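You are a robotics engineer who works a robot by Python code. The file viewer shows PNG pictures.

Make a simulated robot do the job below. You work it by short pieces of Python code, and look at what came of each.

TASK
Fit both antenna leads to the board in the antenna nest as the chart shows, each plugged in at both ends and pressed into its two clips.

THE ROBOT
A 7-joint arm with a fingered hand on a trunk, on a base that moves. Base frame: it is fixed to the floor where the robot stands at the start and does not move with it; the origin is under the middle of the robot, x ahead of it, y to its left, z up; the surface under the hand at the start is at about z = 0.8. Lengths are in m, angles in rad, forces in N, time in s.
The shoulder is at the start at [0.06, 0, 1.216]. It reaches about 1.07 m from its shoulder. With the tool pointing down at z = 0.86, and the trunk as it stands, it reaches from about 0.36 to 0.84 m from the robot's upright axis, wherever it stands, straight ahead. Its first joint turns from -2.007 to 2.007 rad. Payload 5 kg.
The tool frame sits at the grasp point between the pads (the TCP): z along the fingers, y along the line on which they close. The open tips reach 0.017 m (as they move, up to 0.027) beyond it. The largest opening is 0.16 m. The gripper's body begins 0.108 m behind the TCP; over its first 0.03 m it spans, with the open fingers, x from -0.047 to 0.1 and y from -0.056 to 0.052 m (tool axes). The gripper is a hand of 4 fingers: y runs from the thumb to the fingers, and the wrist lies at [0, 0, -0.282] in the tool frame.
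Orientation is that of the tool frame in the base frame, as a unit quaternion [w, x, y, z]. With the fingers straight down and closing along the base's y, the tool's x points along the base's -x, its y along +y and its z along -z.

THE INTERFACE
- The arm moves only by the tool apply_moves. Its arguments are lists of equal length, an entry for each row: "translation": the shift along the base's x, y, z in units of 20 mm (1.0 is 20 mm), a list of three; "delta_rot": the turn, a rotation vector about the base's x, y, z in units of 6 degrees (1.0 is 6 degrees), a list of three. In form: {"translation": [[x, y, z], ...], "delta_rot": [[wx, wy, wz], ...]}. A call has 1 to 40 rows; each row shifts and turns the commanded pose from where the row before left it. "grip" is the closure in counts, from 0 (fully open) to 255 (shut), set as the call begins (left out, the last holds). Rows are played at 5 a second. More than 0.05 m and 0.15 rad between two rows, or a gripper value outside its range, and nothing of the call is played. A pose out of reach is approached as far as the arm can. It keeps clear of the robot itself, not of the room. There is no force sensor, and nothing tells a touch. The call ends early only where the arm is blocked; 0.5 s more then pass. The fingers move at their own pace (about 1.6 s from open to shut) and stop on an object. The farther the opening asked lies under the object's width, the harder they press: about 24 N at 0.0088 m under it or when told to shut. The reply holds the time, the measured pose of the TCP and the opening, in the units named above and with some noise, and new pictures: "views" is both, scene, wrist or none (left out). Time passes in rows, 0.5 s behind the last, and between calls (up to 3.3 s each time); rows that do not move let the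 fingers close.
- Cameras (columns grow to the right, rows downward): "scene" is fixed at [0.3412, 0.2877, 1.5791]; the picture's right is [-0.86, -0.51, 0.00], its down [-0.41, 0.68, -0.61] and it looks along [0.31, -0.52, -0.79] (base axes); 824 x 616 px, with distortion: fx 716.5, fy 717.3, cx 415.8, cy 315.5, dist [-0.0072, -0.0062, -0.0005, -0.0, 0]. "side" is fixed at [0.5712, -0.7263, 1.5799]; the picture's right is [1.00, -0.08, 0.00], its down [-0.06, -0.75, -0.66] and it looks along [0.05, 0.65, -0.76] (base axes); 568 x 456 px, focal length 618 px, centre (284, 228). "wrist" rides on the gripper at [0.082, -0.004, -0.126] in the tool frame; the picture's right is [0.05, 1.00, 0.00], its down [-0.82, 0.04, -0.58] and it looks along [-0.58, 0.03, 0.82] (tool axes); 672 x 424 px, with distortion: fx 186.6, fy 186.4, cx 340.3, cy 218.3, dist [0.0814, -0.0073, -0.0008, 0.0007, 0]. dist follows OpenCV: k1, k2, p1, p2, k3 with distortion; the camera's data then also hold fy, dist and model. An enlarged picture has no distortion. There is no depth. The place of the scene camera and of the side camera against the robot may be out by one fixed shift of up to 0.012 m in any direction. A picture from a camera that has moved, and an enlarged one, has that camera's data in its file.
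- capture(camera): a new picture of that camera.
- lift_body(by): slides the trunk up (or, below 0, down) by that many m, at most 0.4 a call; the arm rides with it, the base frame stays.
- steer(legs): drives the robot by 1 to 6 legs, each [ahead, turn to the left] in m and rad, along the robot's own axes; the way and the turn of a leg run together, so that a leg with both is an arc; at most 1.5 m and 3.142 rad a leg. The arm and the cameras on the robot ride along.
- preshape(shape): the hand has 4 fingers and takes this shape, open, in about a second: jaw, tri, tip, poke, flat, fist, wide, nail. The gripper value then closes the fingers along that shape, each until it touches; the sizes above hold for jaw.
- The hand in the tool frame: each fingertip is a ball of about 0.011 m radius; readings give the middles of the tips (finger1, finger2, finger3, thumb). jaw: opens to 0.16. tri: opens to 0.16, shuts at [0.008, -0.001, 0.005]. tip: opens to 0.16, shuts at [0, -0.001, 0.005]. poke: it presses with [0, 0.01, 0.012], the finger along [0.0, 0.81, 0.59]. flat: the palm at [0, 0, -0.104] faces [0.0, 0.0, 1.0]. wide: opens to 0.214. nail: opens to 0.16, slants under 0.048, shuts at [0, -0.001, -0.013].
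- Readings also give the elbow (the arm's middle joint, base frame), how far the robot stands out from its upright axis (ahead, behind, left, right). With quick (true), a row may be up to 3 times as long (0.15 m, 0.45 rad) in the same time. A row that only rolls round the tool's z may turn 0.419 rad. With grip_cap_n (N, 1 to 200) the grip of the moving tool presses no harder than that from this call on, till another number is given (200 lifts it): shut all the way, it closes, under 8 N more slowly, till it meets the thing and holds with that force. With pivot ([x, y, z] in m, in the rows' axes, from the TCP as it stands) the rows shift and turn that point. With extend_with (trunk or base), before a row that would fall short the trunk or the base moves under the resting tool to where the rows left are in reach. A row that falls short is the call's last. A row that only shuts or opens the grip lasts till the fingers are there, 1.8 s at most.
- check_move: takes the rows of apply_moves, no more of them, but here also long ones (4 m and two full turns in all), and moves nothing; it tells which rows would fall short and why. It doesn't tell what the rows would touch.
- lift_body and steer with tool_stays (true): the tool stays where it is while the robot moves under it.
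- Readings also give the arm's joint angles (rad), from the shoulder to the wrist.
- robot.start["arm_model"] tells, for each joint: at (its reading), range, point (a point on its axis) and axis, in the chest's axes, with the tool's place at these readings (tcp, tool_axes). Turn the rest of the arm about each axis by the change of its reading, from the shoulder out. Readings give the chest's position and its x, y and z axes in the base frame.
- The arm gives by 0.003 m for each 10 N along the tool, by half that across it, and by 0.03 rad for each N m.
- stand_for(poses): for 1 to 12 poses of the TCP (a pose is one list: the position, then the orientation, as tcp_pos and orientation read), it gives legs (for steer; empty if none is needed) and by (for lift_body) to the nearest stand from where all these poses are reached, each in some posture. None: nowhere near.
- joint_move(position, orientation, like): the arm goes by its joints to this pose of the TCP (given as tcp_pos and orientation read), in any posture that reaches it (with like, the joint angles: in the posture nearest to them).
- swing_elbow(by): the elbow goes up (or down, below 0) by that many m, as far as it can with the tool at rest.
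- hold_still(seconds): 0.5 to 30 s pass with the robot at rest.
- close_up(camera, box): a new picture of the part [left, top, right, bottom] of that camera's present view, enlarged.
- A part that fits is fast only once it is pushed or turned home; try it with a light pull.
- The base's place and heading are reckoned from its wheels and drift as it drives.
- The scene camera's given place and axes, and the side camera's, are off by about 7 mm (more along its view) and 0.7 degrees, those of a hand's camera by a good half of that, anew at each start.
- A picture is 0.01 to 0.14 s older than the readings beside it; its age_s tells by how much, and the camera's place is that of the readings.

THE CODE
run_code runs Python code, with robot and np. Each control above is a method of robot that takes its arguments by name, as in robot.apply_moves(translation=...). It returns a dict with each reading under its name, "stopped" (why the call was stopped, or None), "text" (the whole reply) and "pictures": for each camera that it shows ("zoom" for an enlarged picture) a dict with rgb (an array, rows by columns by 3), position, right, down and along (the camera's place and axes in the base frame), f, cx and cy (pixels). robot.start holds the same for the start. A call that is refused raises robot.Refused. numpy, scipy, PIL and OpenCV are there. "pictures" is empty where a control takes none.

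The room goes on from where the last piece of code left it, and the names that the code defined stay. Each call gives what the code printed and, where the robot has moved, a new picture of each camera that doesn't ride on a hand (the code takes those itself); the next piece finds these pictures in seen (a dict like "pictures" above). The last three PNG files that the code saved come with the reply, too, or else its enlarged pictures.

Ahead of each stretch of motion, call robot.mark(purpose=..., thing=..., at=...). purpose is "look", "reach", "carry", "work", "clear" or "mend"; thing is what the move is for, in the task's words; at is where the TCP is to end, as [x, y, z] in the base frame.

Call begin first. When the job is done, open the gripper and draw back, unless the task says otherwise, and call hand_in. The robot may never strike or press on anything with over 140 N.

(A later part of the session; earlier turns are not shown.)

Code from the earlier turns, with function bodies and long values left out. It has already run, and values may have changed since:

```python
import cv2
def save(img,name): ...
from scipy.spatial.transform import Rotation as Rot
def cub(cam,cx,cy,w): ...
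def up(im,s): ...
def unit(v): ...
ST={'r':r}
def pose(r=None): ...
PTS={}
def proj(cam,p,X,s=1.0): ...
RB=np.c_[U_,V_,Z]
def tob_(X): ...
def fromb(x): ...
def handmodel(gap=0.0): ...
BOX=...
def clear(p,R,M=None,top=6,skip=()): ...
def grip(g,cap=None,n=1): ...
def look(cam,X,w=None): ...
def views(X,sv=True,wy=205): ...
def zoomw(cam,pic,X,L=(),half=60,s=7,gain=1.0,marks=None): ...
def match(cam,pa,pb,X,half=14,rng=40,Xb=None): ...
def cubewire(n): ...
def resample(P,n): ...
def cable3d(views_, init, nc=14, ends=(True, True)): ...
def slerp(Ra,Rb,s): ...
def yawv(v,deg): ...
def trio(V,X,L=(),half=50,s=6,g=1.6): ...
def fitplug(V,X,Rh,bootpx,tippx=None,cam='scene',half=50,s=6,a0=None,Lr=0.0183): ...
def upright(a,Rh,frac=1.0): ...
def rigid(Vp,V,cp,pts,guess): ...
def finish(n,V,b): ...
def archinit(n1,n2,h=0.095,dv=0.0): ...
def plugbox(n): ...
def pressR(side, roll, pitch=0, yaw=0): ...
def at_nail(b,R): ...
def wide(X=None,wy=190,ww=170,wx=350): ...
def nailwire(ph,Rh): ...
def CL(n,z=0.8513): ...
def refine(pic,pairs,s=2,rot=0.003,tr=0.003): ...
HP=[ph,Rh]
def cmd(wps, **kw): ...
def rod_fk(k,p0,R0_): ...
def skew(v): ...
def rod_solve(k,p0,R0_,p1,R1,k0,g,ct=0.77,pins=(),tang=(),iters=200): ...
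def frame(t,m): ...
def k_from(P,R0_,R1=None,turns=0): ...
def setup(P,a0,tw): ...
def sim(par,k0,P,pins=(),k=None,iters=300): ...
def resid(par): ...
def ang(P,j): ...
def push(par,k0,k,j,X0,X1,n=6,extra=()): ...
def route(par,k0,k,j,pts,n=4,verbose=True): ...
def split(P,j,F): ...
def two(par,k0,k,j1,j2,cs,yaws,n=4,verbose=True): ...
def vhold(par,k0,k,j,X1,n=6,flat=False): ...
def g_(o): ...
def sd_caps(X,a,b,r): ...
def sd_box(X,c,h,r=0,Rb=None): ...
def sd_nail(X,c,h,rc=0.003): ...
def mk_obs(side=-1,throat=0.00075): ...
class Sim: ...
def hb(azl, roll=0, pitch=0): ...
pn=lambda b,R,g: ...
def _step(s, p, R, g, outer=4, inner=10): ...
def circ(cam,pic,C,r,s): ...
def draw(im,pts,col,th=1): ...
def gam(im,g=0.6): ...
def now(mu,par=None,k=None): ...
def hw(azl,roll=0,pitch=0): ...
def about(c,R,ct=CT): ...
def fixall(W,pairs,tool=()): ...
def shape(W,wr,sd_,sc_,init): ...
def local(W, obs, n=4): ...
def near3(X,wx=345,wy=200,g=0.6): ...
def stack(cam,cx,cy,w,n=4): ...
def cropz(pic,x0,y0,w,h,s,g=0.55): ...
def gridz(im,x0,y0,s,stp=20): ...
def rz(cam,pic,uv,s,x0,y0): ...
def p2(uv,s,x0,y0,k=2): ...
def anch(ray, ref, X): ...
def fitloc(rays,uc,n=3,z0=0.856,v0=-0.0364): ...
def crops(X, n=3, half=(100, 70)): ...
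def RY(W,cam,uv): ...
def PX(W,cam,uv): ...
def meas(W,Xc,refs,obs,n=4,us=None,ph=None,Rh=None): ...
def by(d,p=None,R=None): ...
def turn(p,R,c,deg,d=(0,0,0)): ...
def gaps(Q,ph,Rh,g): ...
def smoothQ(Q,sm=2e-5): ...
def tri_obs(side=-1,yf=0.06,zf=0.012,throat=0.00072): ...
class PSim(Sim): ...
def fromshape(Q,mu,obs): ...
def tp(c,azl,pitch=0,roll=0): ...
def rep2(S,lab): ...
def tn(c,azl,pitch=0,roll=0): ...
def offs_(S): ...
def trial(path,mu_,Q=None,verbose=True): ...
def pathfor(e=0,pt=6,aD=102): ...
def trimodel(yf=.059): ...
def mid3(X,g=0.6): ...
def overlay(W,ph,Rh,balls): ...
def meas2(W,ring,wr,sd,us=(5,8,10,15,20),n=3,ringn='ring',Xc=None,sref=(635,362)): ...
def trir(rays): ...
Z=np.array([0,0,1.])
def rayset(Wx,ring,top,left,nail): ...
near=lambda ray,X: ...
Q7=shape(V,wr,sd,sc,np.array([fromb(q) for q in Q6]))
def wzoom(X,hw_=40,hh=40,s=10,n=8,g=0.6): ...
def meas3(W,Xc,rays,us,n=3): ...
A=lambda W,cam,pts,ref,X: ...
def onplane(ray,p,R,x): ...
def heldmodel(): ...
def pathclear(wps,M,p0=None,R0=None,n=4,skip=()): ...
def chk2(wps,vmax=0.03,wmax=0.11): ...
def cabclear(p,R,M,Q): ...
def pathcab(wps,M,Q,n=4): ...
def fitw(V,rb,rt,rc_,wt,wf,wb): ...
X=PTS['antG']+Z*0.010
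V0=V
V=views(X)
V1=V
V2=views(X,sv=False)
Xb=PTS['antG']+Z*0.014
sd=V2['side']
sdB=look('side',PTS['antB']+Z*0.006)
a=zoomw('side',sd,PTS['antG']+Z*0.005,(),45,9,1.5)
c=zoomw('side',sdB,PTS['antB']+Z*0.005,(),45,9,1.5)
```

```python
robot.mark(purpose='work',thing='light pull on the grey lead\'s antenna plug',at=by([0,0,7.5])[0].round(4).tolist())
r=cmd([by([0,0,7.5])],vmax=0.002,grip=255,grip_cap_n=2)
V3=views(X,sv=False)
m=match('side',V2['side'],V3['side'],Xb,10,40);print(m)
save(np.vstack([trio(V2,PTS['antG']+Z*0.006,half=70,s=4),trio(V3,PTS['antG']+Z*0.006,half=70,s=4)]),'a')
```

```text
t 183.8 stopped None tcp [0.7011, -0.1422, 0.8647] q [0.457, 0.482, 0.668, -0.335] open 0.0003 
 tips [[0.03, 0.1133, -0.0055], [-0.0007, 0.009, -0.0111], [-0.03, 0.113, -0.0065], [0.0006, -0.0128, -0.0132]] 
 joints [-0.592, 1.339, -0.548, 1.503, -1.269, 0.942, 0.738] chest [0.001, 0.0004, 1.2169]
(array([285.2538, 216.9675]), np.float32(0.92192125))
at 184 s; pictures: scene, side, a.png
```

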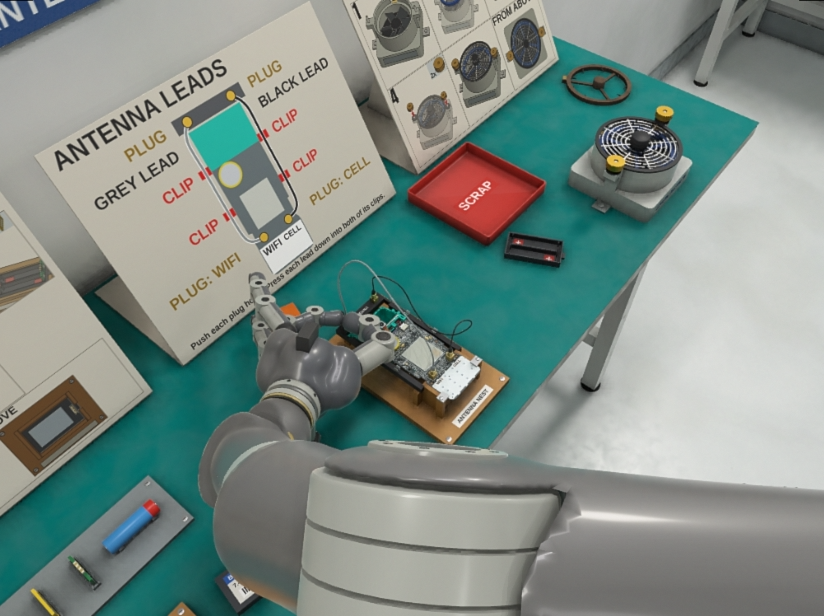

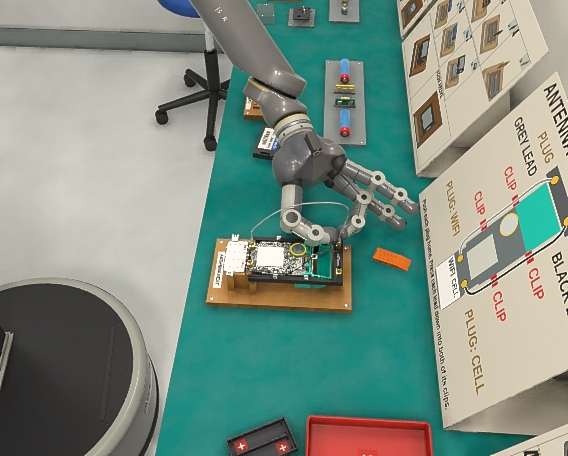

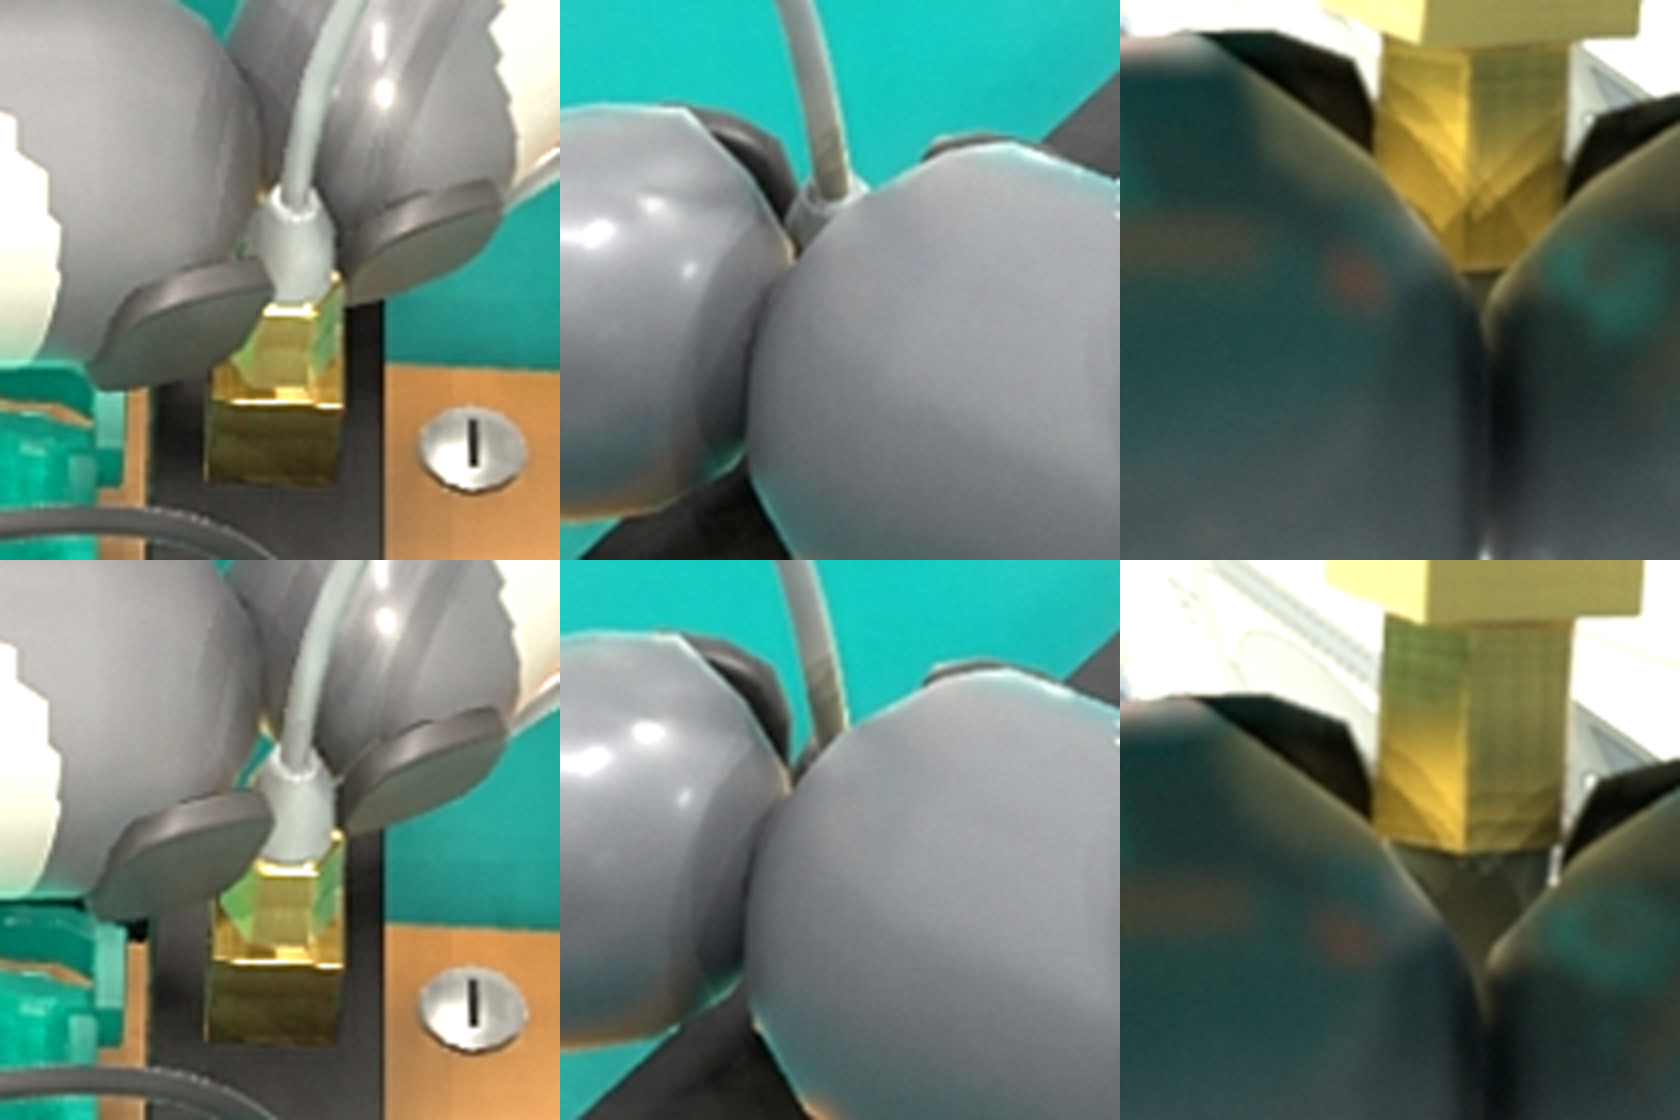

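```python
print(BOX)
Xg=fromb([-0.065,0.02,0.90])
W={'pose':ST['r'],'side':look('side',Xg,140),'scene':look('scene',Xg,190)}
save(up(W['side']['rgb'],2),'b');save(up(W['scene']['rgb'],1.5),'c')
```

```text
{'table': ([-0.228, -1, 0.7], [0.6, 1, 0.8003]), 'plate': ([-0.194, -0.062, 0.8], [0.022, 0.062, 0.8098]), 'bar': ([-0.007, -0.04, 0.838], [0.007, 0.04, 0.8465]), 'railG': ([-0.132, 0.033, 0.838], [0, 0.04, 0.8465]), 'railB': ([-0.132, -0.04, 0.838], [0, -0.033, 0.8465]), 'board': ([-0.171, -0.031, 0.81], [-0.05, 0.031, 0.848]), 'can': ([-0.121, -0.018, 0.84], [-0.083, 0.018, 0.85]), 'coin': ([-0.073, 0.003, 0.84], [-0.049, 0.027, 0.852]), 'camm': ([-0.041, -0.004, 0.84], [-0.032, 0.005, 0.8546]), 'teal': ([-0.066, -0.032, 0.82], [-0.04, 0.032, 0.8498]), 'teal2': ([-0.04, -0.032, 0.82], [-0.008, 0.032, 0.845]), 'clampB': ([-0.164, -0.04, 0.81], [-0.154, -0.027, 0.8515]), 'clampG': ([-0.164, 0.027, 0.81], [-0.154, 0.04, 0.8515]), 'antG': ([np.float64(-0.003744497249222164), np.float64(0.02222215862691013), 0.84], [np.float64(0.0037555027507778357), np.float64(0.02972215862691013), 0.8552]), 'antB': ([np.float64(-0.003755502750777946), np.float64(-0.029722158626910147), 0.84], [np.float64(0.003744497249222054), np.float64(-0.022222158626910148), 0.8552]), 'wifi': ([np.float64(-0.13467271675970452), np.float64(0.013255190004363163), 0.84], [np.float64(-0.1271727167597045), np.float64(0.020755190004363162), 0.8552]), 'cell': ([np.float64(-0.13462353452966216), np.float64(-0.020755190004363173), 0.84], [np.float64(-0.12712353452966216), np.float64(-0.013255190004363173), 0.8552]), 'clipG1': ([np.float64(-0.05007396378467958), np.float64(0.03384382602650634), 0.84], [np.float64(-0.04407396378467957), np.float64(0.039043826026506336), 0.8515]), 'clipG2': ([np.float64(-0.09492330737575332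), np.float64(0.03377601361574632), 0.84], [np.float64(-0.08892330737575331), np.float64(0.03897601361574632), 0.8515]), 'clipB1': ([np.float64(-0.050125804466493194), np.float64(-0.03876358782666718), 0.84], [np.float64(-0.04412580446649319), np.float64(-0.033563587826667185), 0.8515]), 'clipB2': ([np.float64(-0.09498370529840776), np.float64(-0.03900256683451702), 0.84], [np.float64(-0.08898370529840775), np.float64(-0.033802566834517024), 0.8515]), 'tray': ([-0.033, -0.4, 0.8], [0.122, -0.236, 0.8235]), 'holder': ([-0.135, -0.31, 0.8], [-0.045, -0.232, 0.8115]), 'pack': ([-0.16, 0.265, 0.8], [-0.1, 0.36, 0.815]), 'orange': ([0.056, 0.025, 0.8], [0.12, 0.05, 0.807]), 'fan': ([-0.19, -0.56, 0.8], [-0.05, -0.41, 0.89]), 'plug_cell': ([np.float64(-0.13462073845073236), np.float64(-0.020011357070653577), 0.85], [np.float64(-0.12762073845073235), np.float64(-0.013011357070653578), 0.869]), 'plug_antB': ([np.float64(-0.003569837785632882), np.float64(-0.029247336965487643), 0.85], [np.float64(0.0034301622143671183), np.float64(-0.022247336965487644), 0.869])}
at 184 s; pictures: b.png, c.png
```

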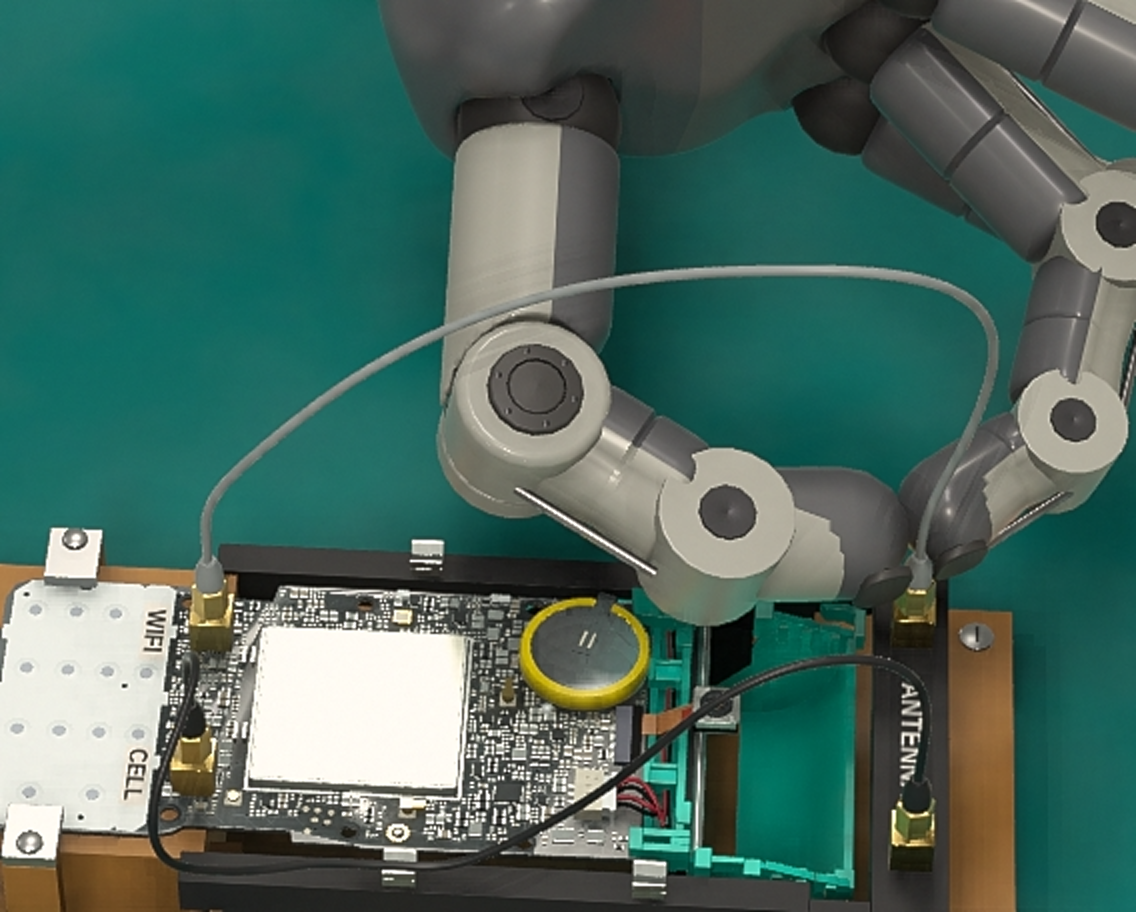

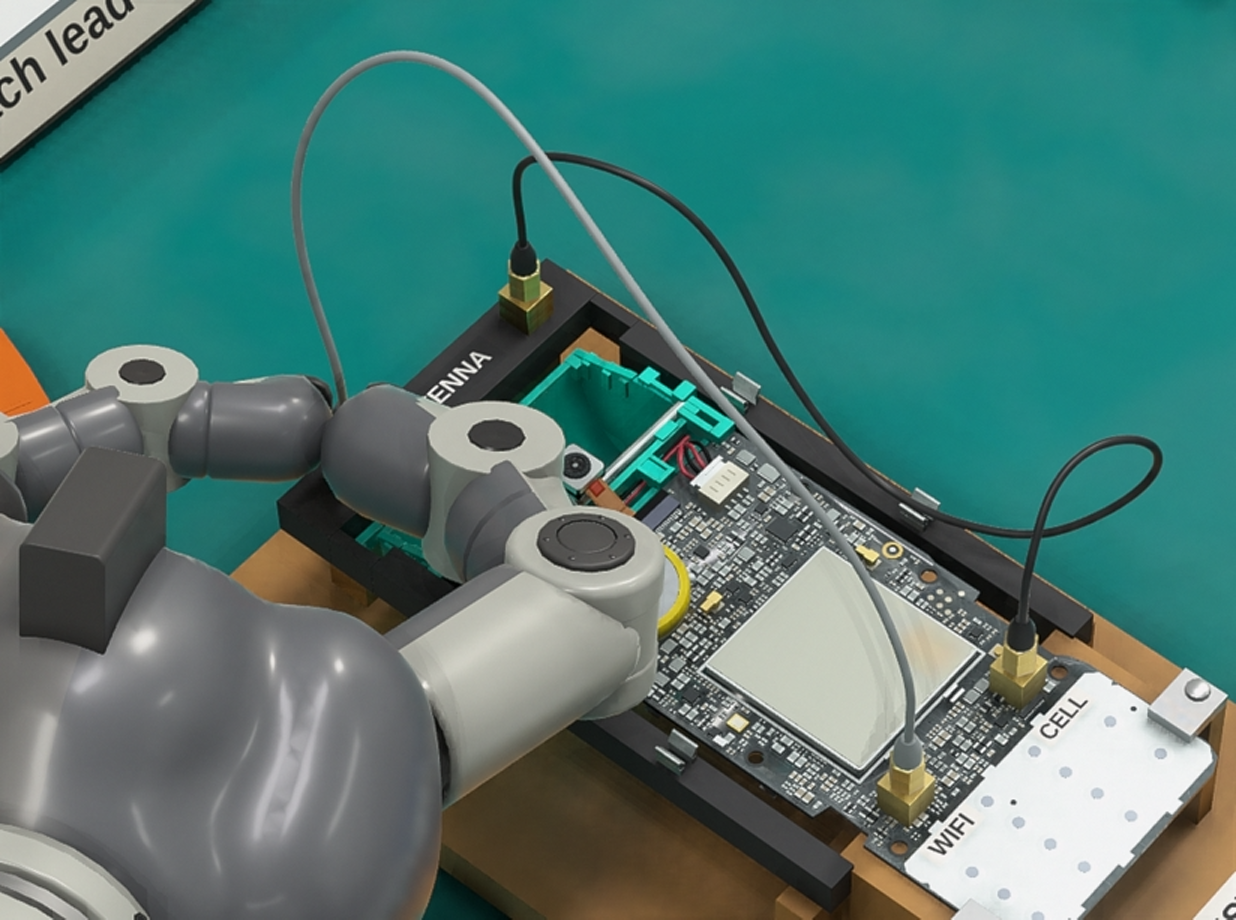

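```python
sdp=[(207,562),(206,530),(215,492),(250,455),(300,417),(350,382),(400,352),(450,329),(520,304),(600,284),(700,273),(800,270),(880,274),(940,286),(980,311),(993,350),(985,395),(960,450),(935,500),(921,556)]
scp=[(909,738),(909,700),(900,650),(878,598),(848,552),(800,490),(750,432),(700,378),(650,313),(600,240),(550,170),(500,106),(450,68),(405,55),(360,68),(320,105),(300,160),(297,215),(308,280),(328,340),(341,395)]
init=[fromb(q) for q in [(-0.131,0.017,0.869),(-0.127,0.017,0.885),(-0.105,0.018,0.91),(-0.07,0.02,0.935),(-0.03,0.02,0.945),(0.005,0.02,0.935),(0.008,0.024,0.90),(0.0,0.026,0.869)]]
Q,L=cable3d([('side',W['side'],2,np.array(sdp,float)),('scene',W['scene'],1.5,np.array(scp,float))],init,nc=14)
QG=np.array([tob_(q) for q in resample(Q,37)[0]])
print((QG*1000).round(0)[::2])
print((Q7*1000).round(0)[::2], resample(Q7,10)[1])
```

```text
cable length 0.2711 rms 0.43
[[-131.   17.  869.]
 [-130.   17.  884.]
 [-125.   16.  898.]
 [-115.   15.  910.]
 [-105.   16.  920.]
 [ -93.   18.  930.]
 [ -81.   18.  938.]
 [ -68.   17.  946.]
 [ -55.   14.  953.]
 [ -41.   11.  959.]
 [ -27.    9.  963.]
 [ -12.    9.  962.]
 [  -0.   14.  955.]
 [   7.   19.  942.]
 [   9.   22.  928.]
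 [   8.   25.  913.]
 [   5.   26.  899.]
 [   2.   26.  884.]
 [   0.   26.  869.]]
[[-131.  -17.  869.]
 [-130.  -19.  884.]
 [-127.  -28.  895.]
 [-128.  -43.  895.]
 [-131.  -54.  886.]
 [-130.  -55.  871.]
 [-122.  -50.  860.]
 [-111.  -44.  852.]
 [ -97.  -40.  848.]
 [ -82.  -39.  848.]
 [ -69.  -37.  856.]
 [ -59.  -35.  867.]
 [ -50.  -35.  879.]
 [ -42.  -35.  891.]
 [ -31.  -31.  901.]
 [ -17.  -27.  904.]
 [  -4.  -24.  898.]
 [   1.  -25.  884.]
 [   0.  -26.  869.]] 0.27053540538728227
at 184 s; pictures: none, as the robot has not moved
```

```python
print(HP, pose())
print({k:(v['range'] if isinstance(v,dict) else v) for k,v in enumerate(robot.start['arm_model']['joints'])} if 'joints' in robot.start['arm_model'] else robot.start['arm_model'])
PN=np.array([0,-0.002,-0.012])   # pinch point between the pads, nail shape
Qw=resample(np.array([fromb(q) for q in QG]),271)[0]
s0=133
P0=Qw[s0];t0=unit(Qw[s0+6]-Qw[s0-6]);print(tob_(P0)*1000,RB.T@t0)
def Rtz(t,roll):
    zz=RB@np.array([0,-np.sin(np.radians(roll)),-np.cos(np.radians(roll))]);zz=unit(zz-t*(t@zz));return np.c_[t,np.cross(zz,t),zz]
Rg=Rtz(t0,30);pg=P0-Rg@PN
Re=Rtz(RB[:,0],30);pe=fromb([-0.070,0.045,0.855])-Re@PN
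w1=(HP[0]-HP[1][:,2]*0.045,HP[1])
Rm=slerp(HP[1],Rg,0.35)
w2=(fromb([-0.035,0.105,0.94]),Rm)
w3=(pg-Rg[:,2]*0.05,Rg)
wps=[w1,w2,w3]
print(np.degrees(np.linalg.norm(Rot.from_matrix(Rg@HP[1].T).as_rotvec())))
Mx=handmodel(0.02)
pathclear(wps,Mx);pathcab(wps,Mx,QG);chk2(wps)
chk2(wps+[(pg,Rg),(pe,Re)],0.045,0.14)
print(clear(pe,Re,handmodel(0.002)),cabclear(pe,Re,handmodel(0.002),Q7))
```

```text
[array([ 0.701 , -0.1436,  0.8642]), array([[-0.1186,  0.9511,  0.2851],
       [ 0.3369,  0.3087, -0.8895],
       [-0.934 , -0.0094, -0.3571]])] (array([ 0.7011, -0.1422,  0.8647]), array([[-0.1173,  0.9505,  0.2877],
       [ 0.3379,  0.3106, -0.8884],
       [-0.9338, -0.007 , -0.3576]]))
{'at': [1.07512, 0.45082, 0.3002, 1.64131, -0.49742, 1.26117, -2.65325], 'range': [[-1.95477, 1.95477], [-0.31416, 2.70526], [-2.56563, 2.56563], [0.03491, 2.56563], [-2.86234, 2.86234], [-2.86234, 2.86234], [-3.00197, 3.00197]], 'point': [[0.06, 0.0001, -0.0999], [0.06, 0.0001, 0.0001], [0.084, -0.0444, 0.1045], [0.1666, -0.1725, 0.3318], [0.2587, -0.2632, 0.306], [0.4333, -0.4202, 0.178], [0.4333, -0.4202, 0.108]], 'axis': [[0.0, -0.0001, -1.0], [0.8797, 0.4756, 0.0], [0.2072, -0.3833, 0.9001], [0.7137, 0.6885, 0.1288], [0.6528, -0.5872, -0.4786], [0.7647, 0.4061, -0.5002], [0.0, -0.0002, -1.0]], 'slides': [False, False, False, False, False, False, False], 'tcp': [0.4333, -0.4202, -0.1037], 'tool_axes': [[-1.0, 0.0, 0.0], [0.0, 1.0, -0.0002], [0.0, -0.0002, -1.0]]}
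[-43.2989  11.5772 958.3918] [ 0.9112 -0.2002  0.36  ]
134.24869980811374
0 [(7.1, 'tdip', 'coin'), (11.8, 'tdip', 'clipG1'), (17.6, 'tdip', 'clipG1'), (25.0, 'cam', 'table')]
1 [(41.0, 'cam', 'table'), (60.9, 'cam', 'table'), (83.5, 'ttip', 'clipG1'), (102.9, 'ttip', 'clipG1')]
2 [(102.5, 'ttip', 'clipG1'), (106.0, 'ttip', 'clipG1'), (113.0, 'tdip', 'clipG1'), (124.3, 'tdip', 'clipG1')]
0 [(14.8, 'tnail'), (21.8, 'tnail'), (30.9, 'tnail'), (40.8, 'fnail')]
1 [(50.9, 'fnail'), (62.6, 'fnail'), (75.4, 'fnail'), (87.7, 'ftip')]
2 [(67.6, 'fnail'), (49.2, 'ftip'), (40.5, 'ftip'), (40.9, 'tnail')]
25 rows every row is in reach
fingertips at the last pose, as now bent (base frame): [[0.622, -0.219, 1.059], [0.644, -0.129, 1.003], [0.57, -0.2, 1.037], [0.654, -0.111, 0.995]]
24 rows every row is in reach
fingertips at the last pose, as now bent (base frame): [[0.649, -0.217, 0.908], [0.632, -0.121, 0.86], [0.59, -0.209, 0.908], [0.635, -0.101, 0.851]]
[(0.6, 'fnail', 'teal'), (0.8, 'ftip', 'coin'), (2.3, 'tnail', 'railG'), (4.0, 'ttip', 'railG'), (18.6, 'fdip', 'coin'), (26.6, 'tdip', 'railG')] (15.0, 'park1')
at 184 s; pictures: scene, side
```

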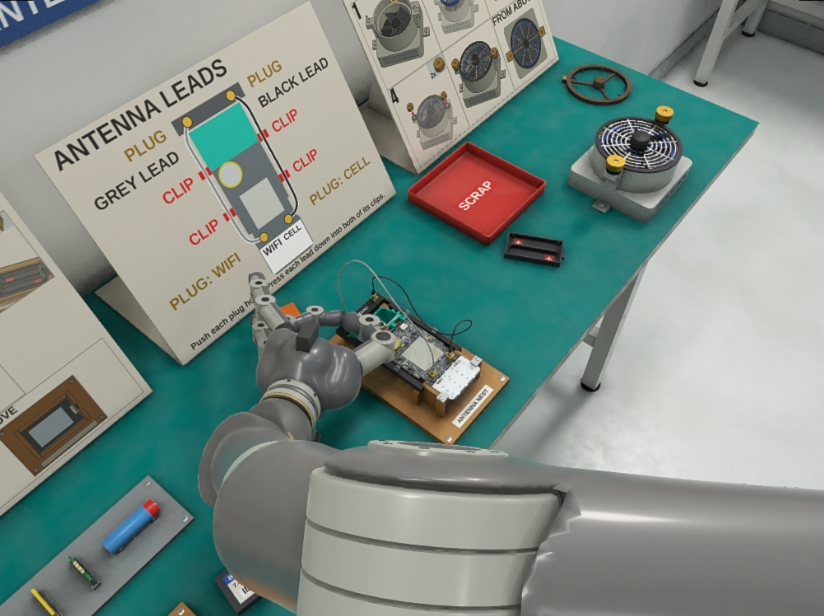

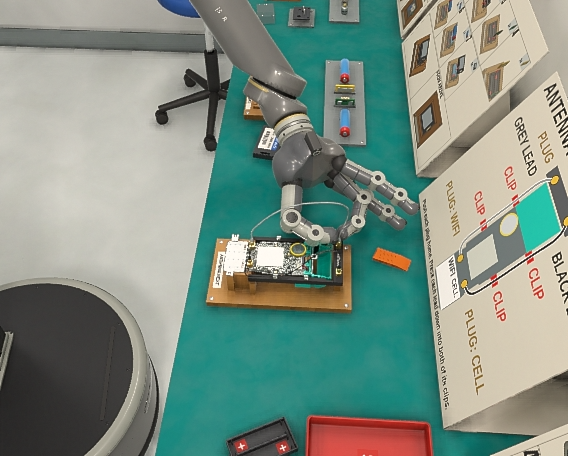

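```python
robot.mark(purpose='clear',thing='let go of the grey lead\'s antenna plug',at=w1[0].round(4).tolist())
grip(228,200)
robot.mark(purpose='reach',thing='middle of the grey lead',at=pg.round(4).tolist())
w3=(pg-Rg[:,2]*0.035,Rg)
r=cmd([w1,w2,w3],vmax=0.022,wmax=0.13,grip=217)
W=mid3(P0,g=0.8)
```

```text
t 185.3 stopped None tcp [0.7011, -0.142, 0.8648] q [0.457, 0.482, 0.668, -0.335] open 0.0168 
 tips [[0.0292, 0.1254, -0.0154], [-0.0002, 0.0193, -0.011], [-0.0298, 0.1186, -0.0099], [0.0002, -0.0209, -0.0141]] 
 joints [-0.592, 1.339, -0.548, 1.503, -1.269, 0.942, 0.738] chest [0.0009, 0.0005, 1.2169]
t 190.4 stopped None tcp [0.6533, -0.1369, 0.9795] q [0.28, 0.927, -0.214, 0.13] open 0.0238 
 tips [[0.0292, 0.1254, -0.0154], [0.0001, 0.0222, -0.0117], [-0.0299, 0.1235, -0.0147], [-0.0002, -0.0248, -0.0145]] 
 joints [-0.515, 0.806, -0.623, 1.756, -0.515, 0.717, 2.178] chest [0.0005, -0.0, 1.2163]
at 190 s; pictures: scene, side, a.png, b.png, c.png
```

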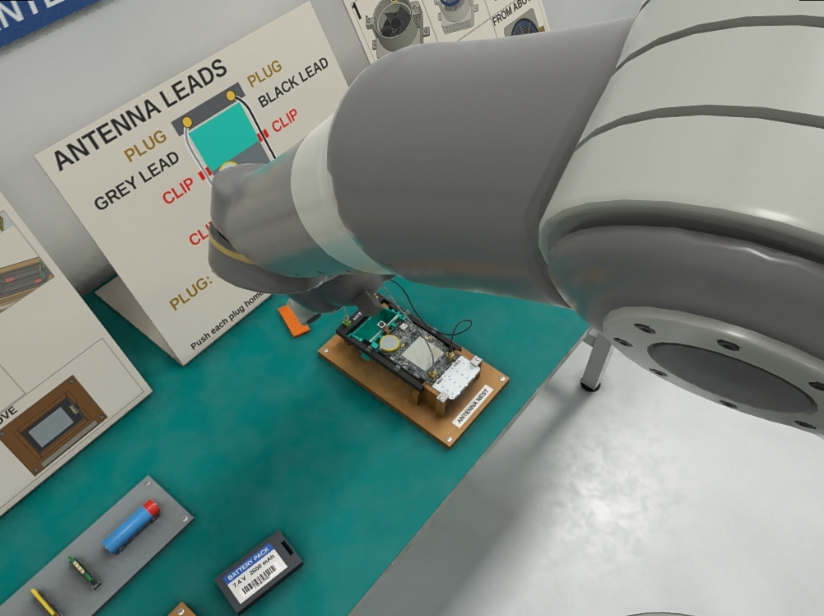

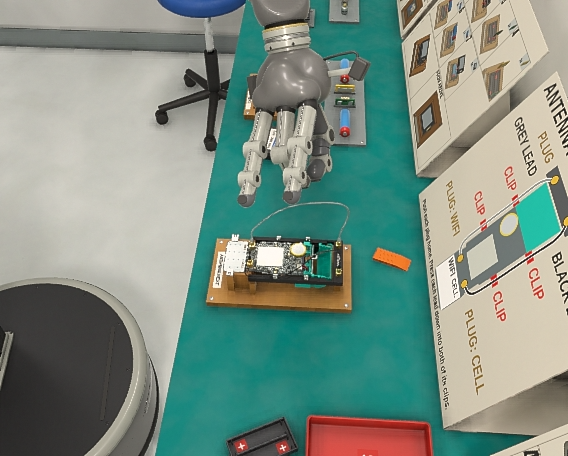

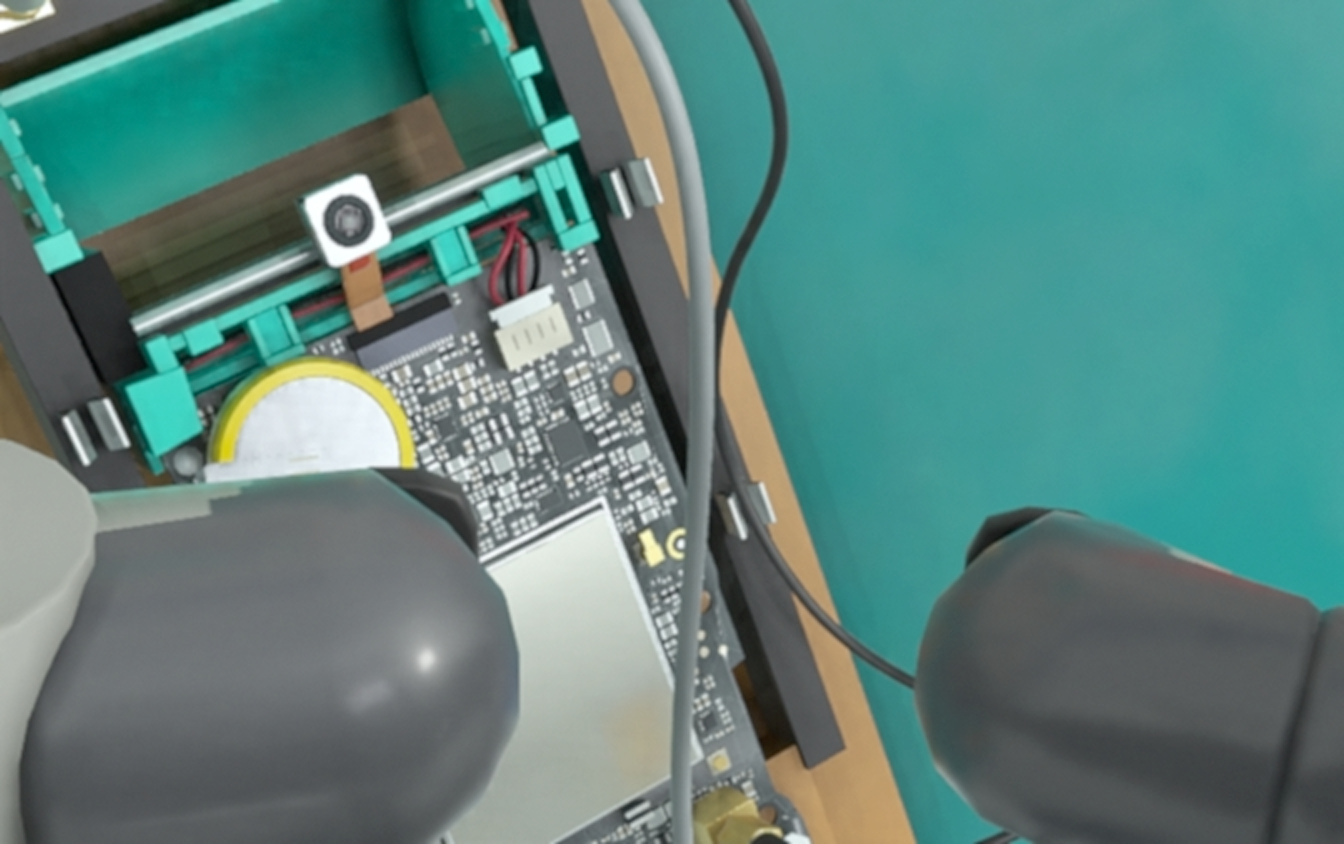

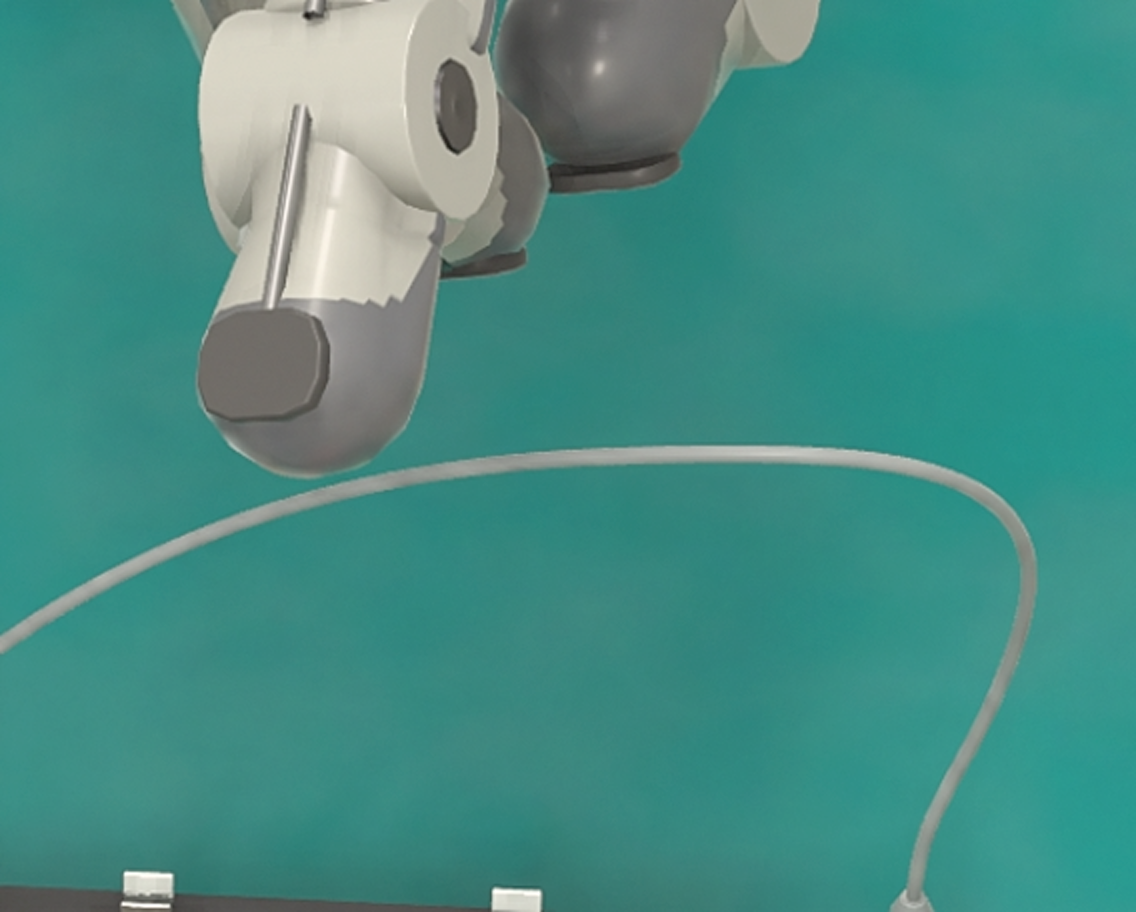

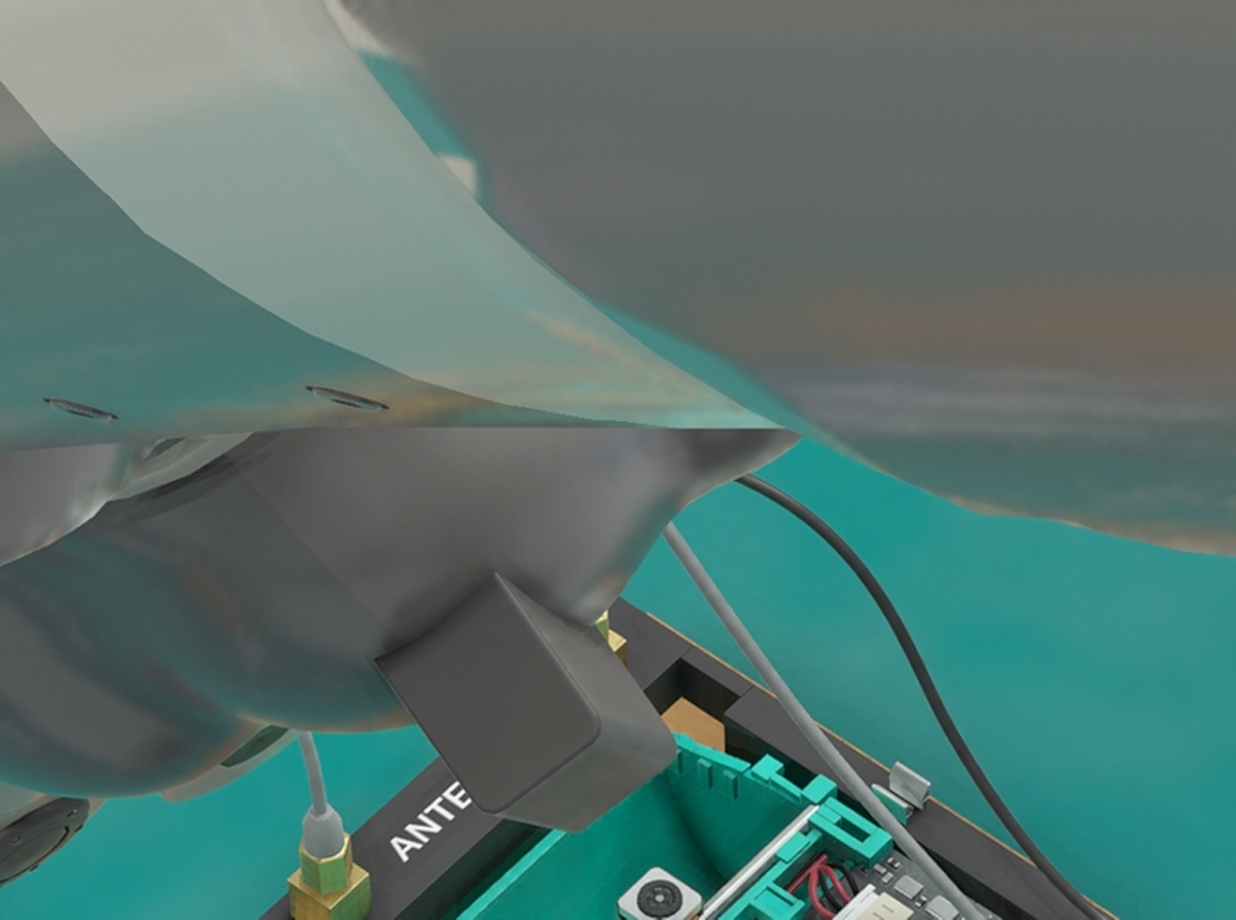

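```python
im=up(W['tips']['rgb'],2).copy();draw(im,proj('wrist',W['tips'],Qw[60:190],2),(255,0,255))
ph,Rh=pose()
for d in (0,0.035):
    c=proj('wrist',W['tips'],ph+Rh@(PN+[0,0,d]),2)[0];cv2.circle(im,tuple(int(x) for x in c),5,(255,0,0),2)
im2=up(W['side']['rgb'],2).copy();draw(im2,proj('side',W['side'],Qw,2),(255,0,255))
save(im,'a');save(im2,'b')
print((Rh.T@(P0-ph)*1000).round(1),(RB.T@(ph-HP[0])*1000).round(1))
```

```text
[-2.9 -1.3 24. ] [2.7 0.4 1.6]
at 190 s; pictures: a.png, b.png
```

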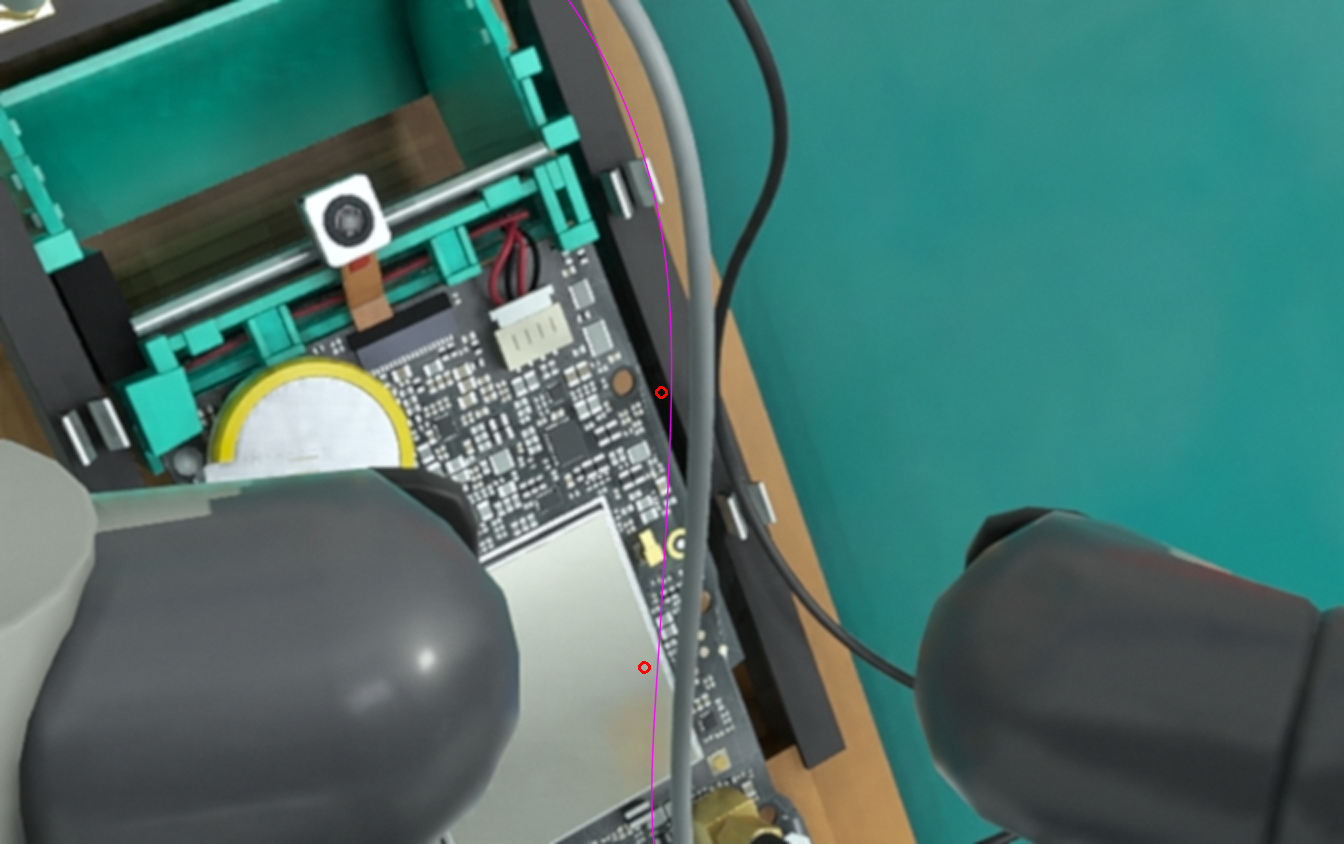

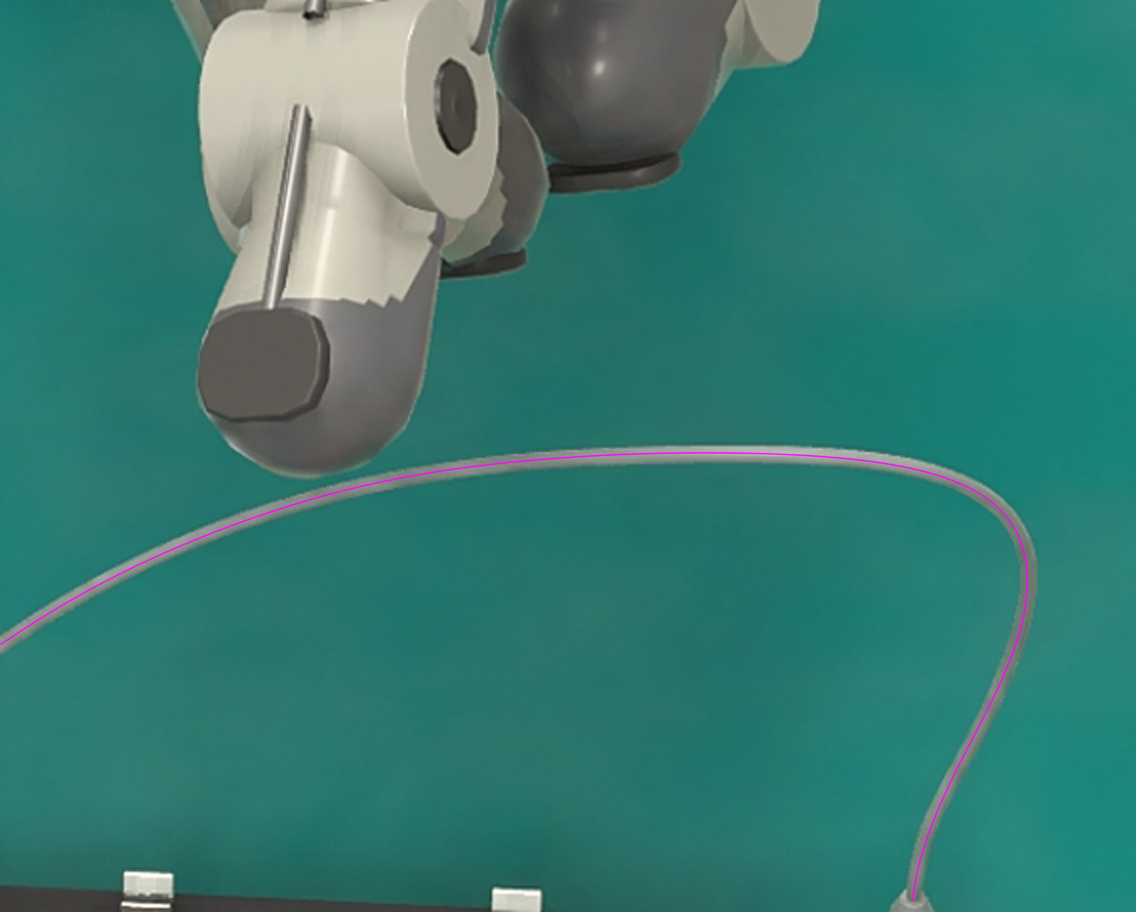

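```python
r=cmd([(pg+Rg[:,2]*0.0007,Rg)],vmax=0.010)
r=grip(255,5)
W={'pose':ST['r'],'tips':cub('wrist',340,215,112),'side':look('side',P0,90)}
save(up(W['tips']['rgb'],2),'a');save(up(W['side']['rgb'],2),'b')
```

```text
t 191.9 stopped None tcp [0.6556, -0.1568, 0.9489] q [0.281, 0.927, -0.214, 0.129] open 0.0238 
 tips [[0.0292, 0.1254, -0.0154], [0.0001, 0.0222, -0.0117], [-0.0299, 0.1235, -0.0147], [-0.0002, -0.0248, -0.0145]] 
 joints [-0.468, 0.867, -0.611, 1.744, -0.489, 0.648, 2.192] chest [0.0006, 0.0003, 1.2163]
t 193.4 stopped None tcp [0.6555, -0.1567, 0.9492] q [0.281, 0.927, -0.213, 0.13] open 0.0001 
 tips [[0.0292, 0.1254, -0.0154], [-0.0004, 0.0057, -0.0096], [-0.0299, 0.1235, -0.0147], [-0.0002, -0.0124, -0.0131]] 
 joints [-0.468, 0.867, -0.613, 1.744, -0.489, 0.648, 2.192] chest [0.0005, 0.0004, 1.2163]
at 193 s; pictures: scene, side, a.png, b.png
```

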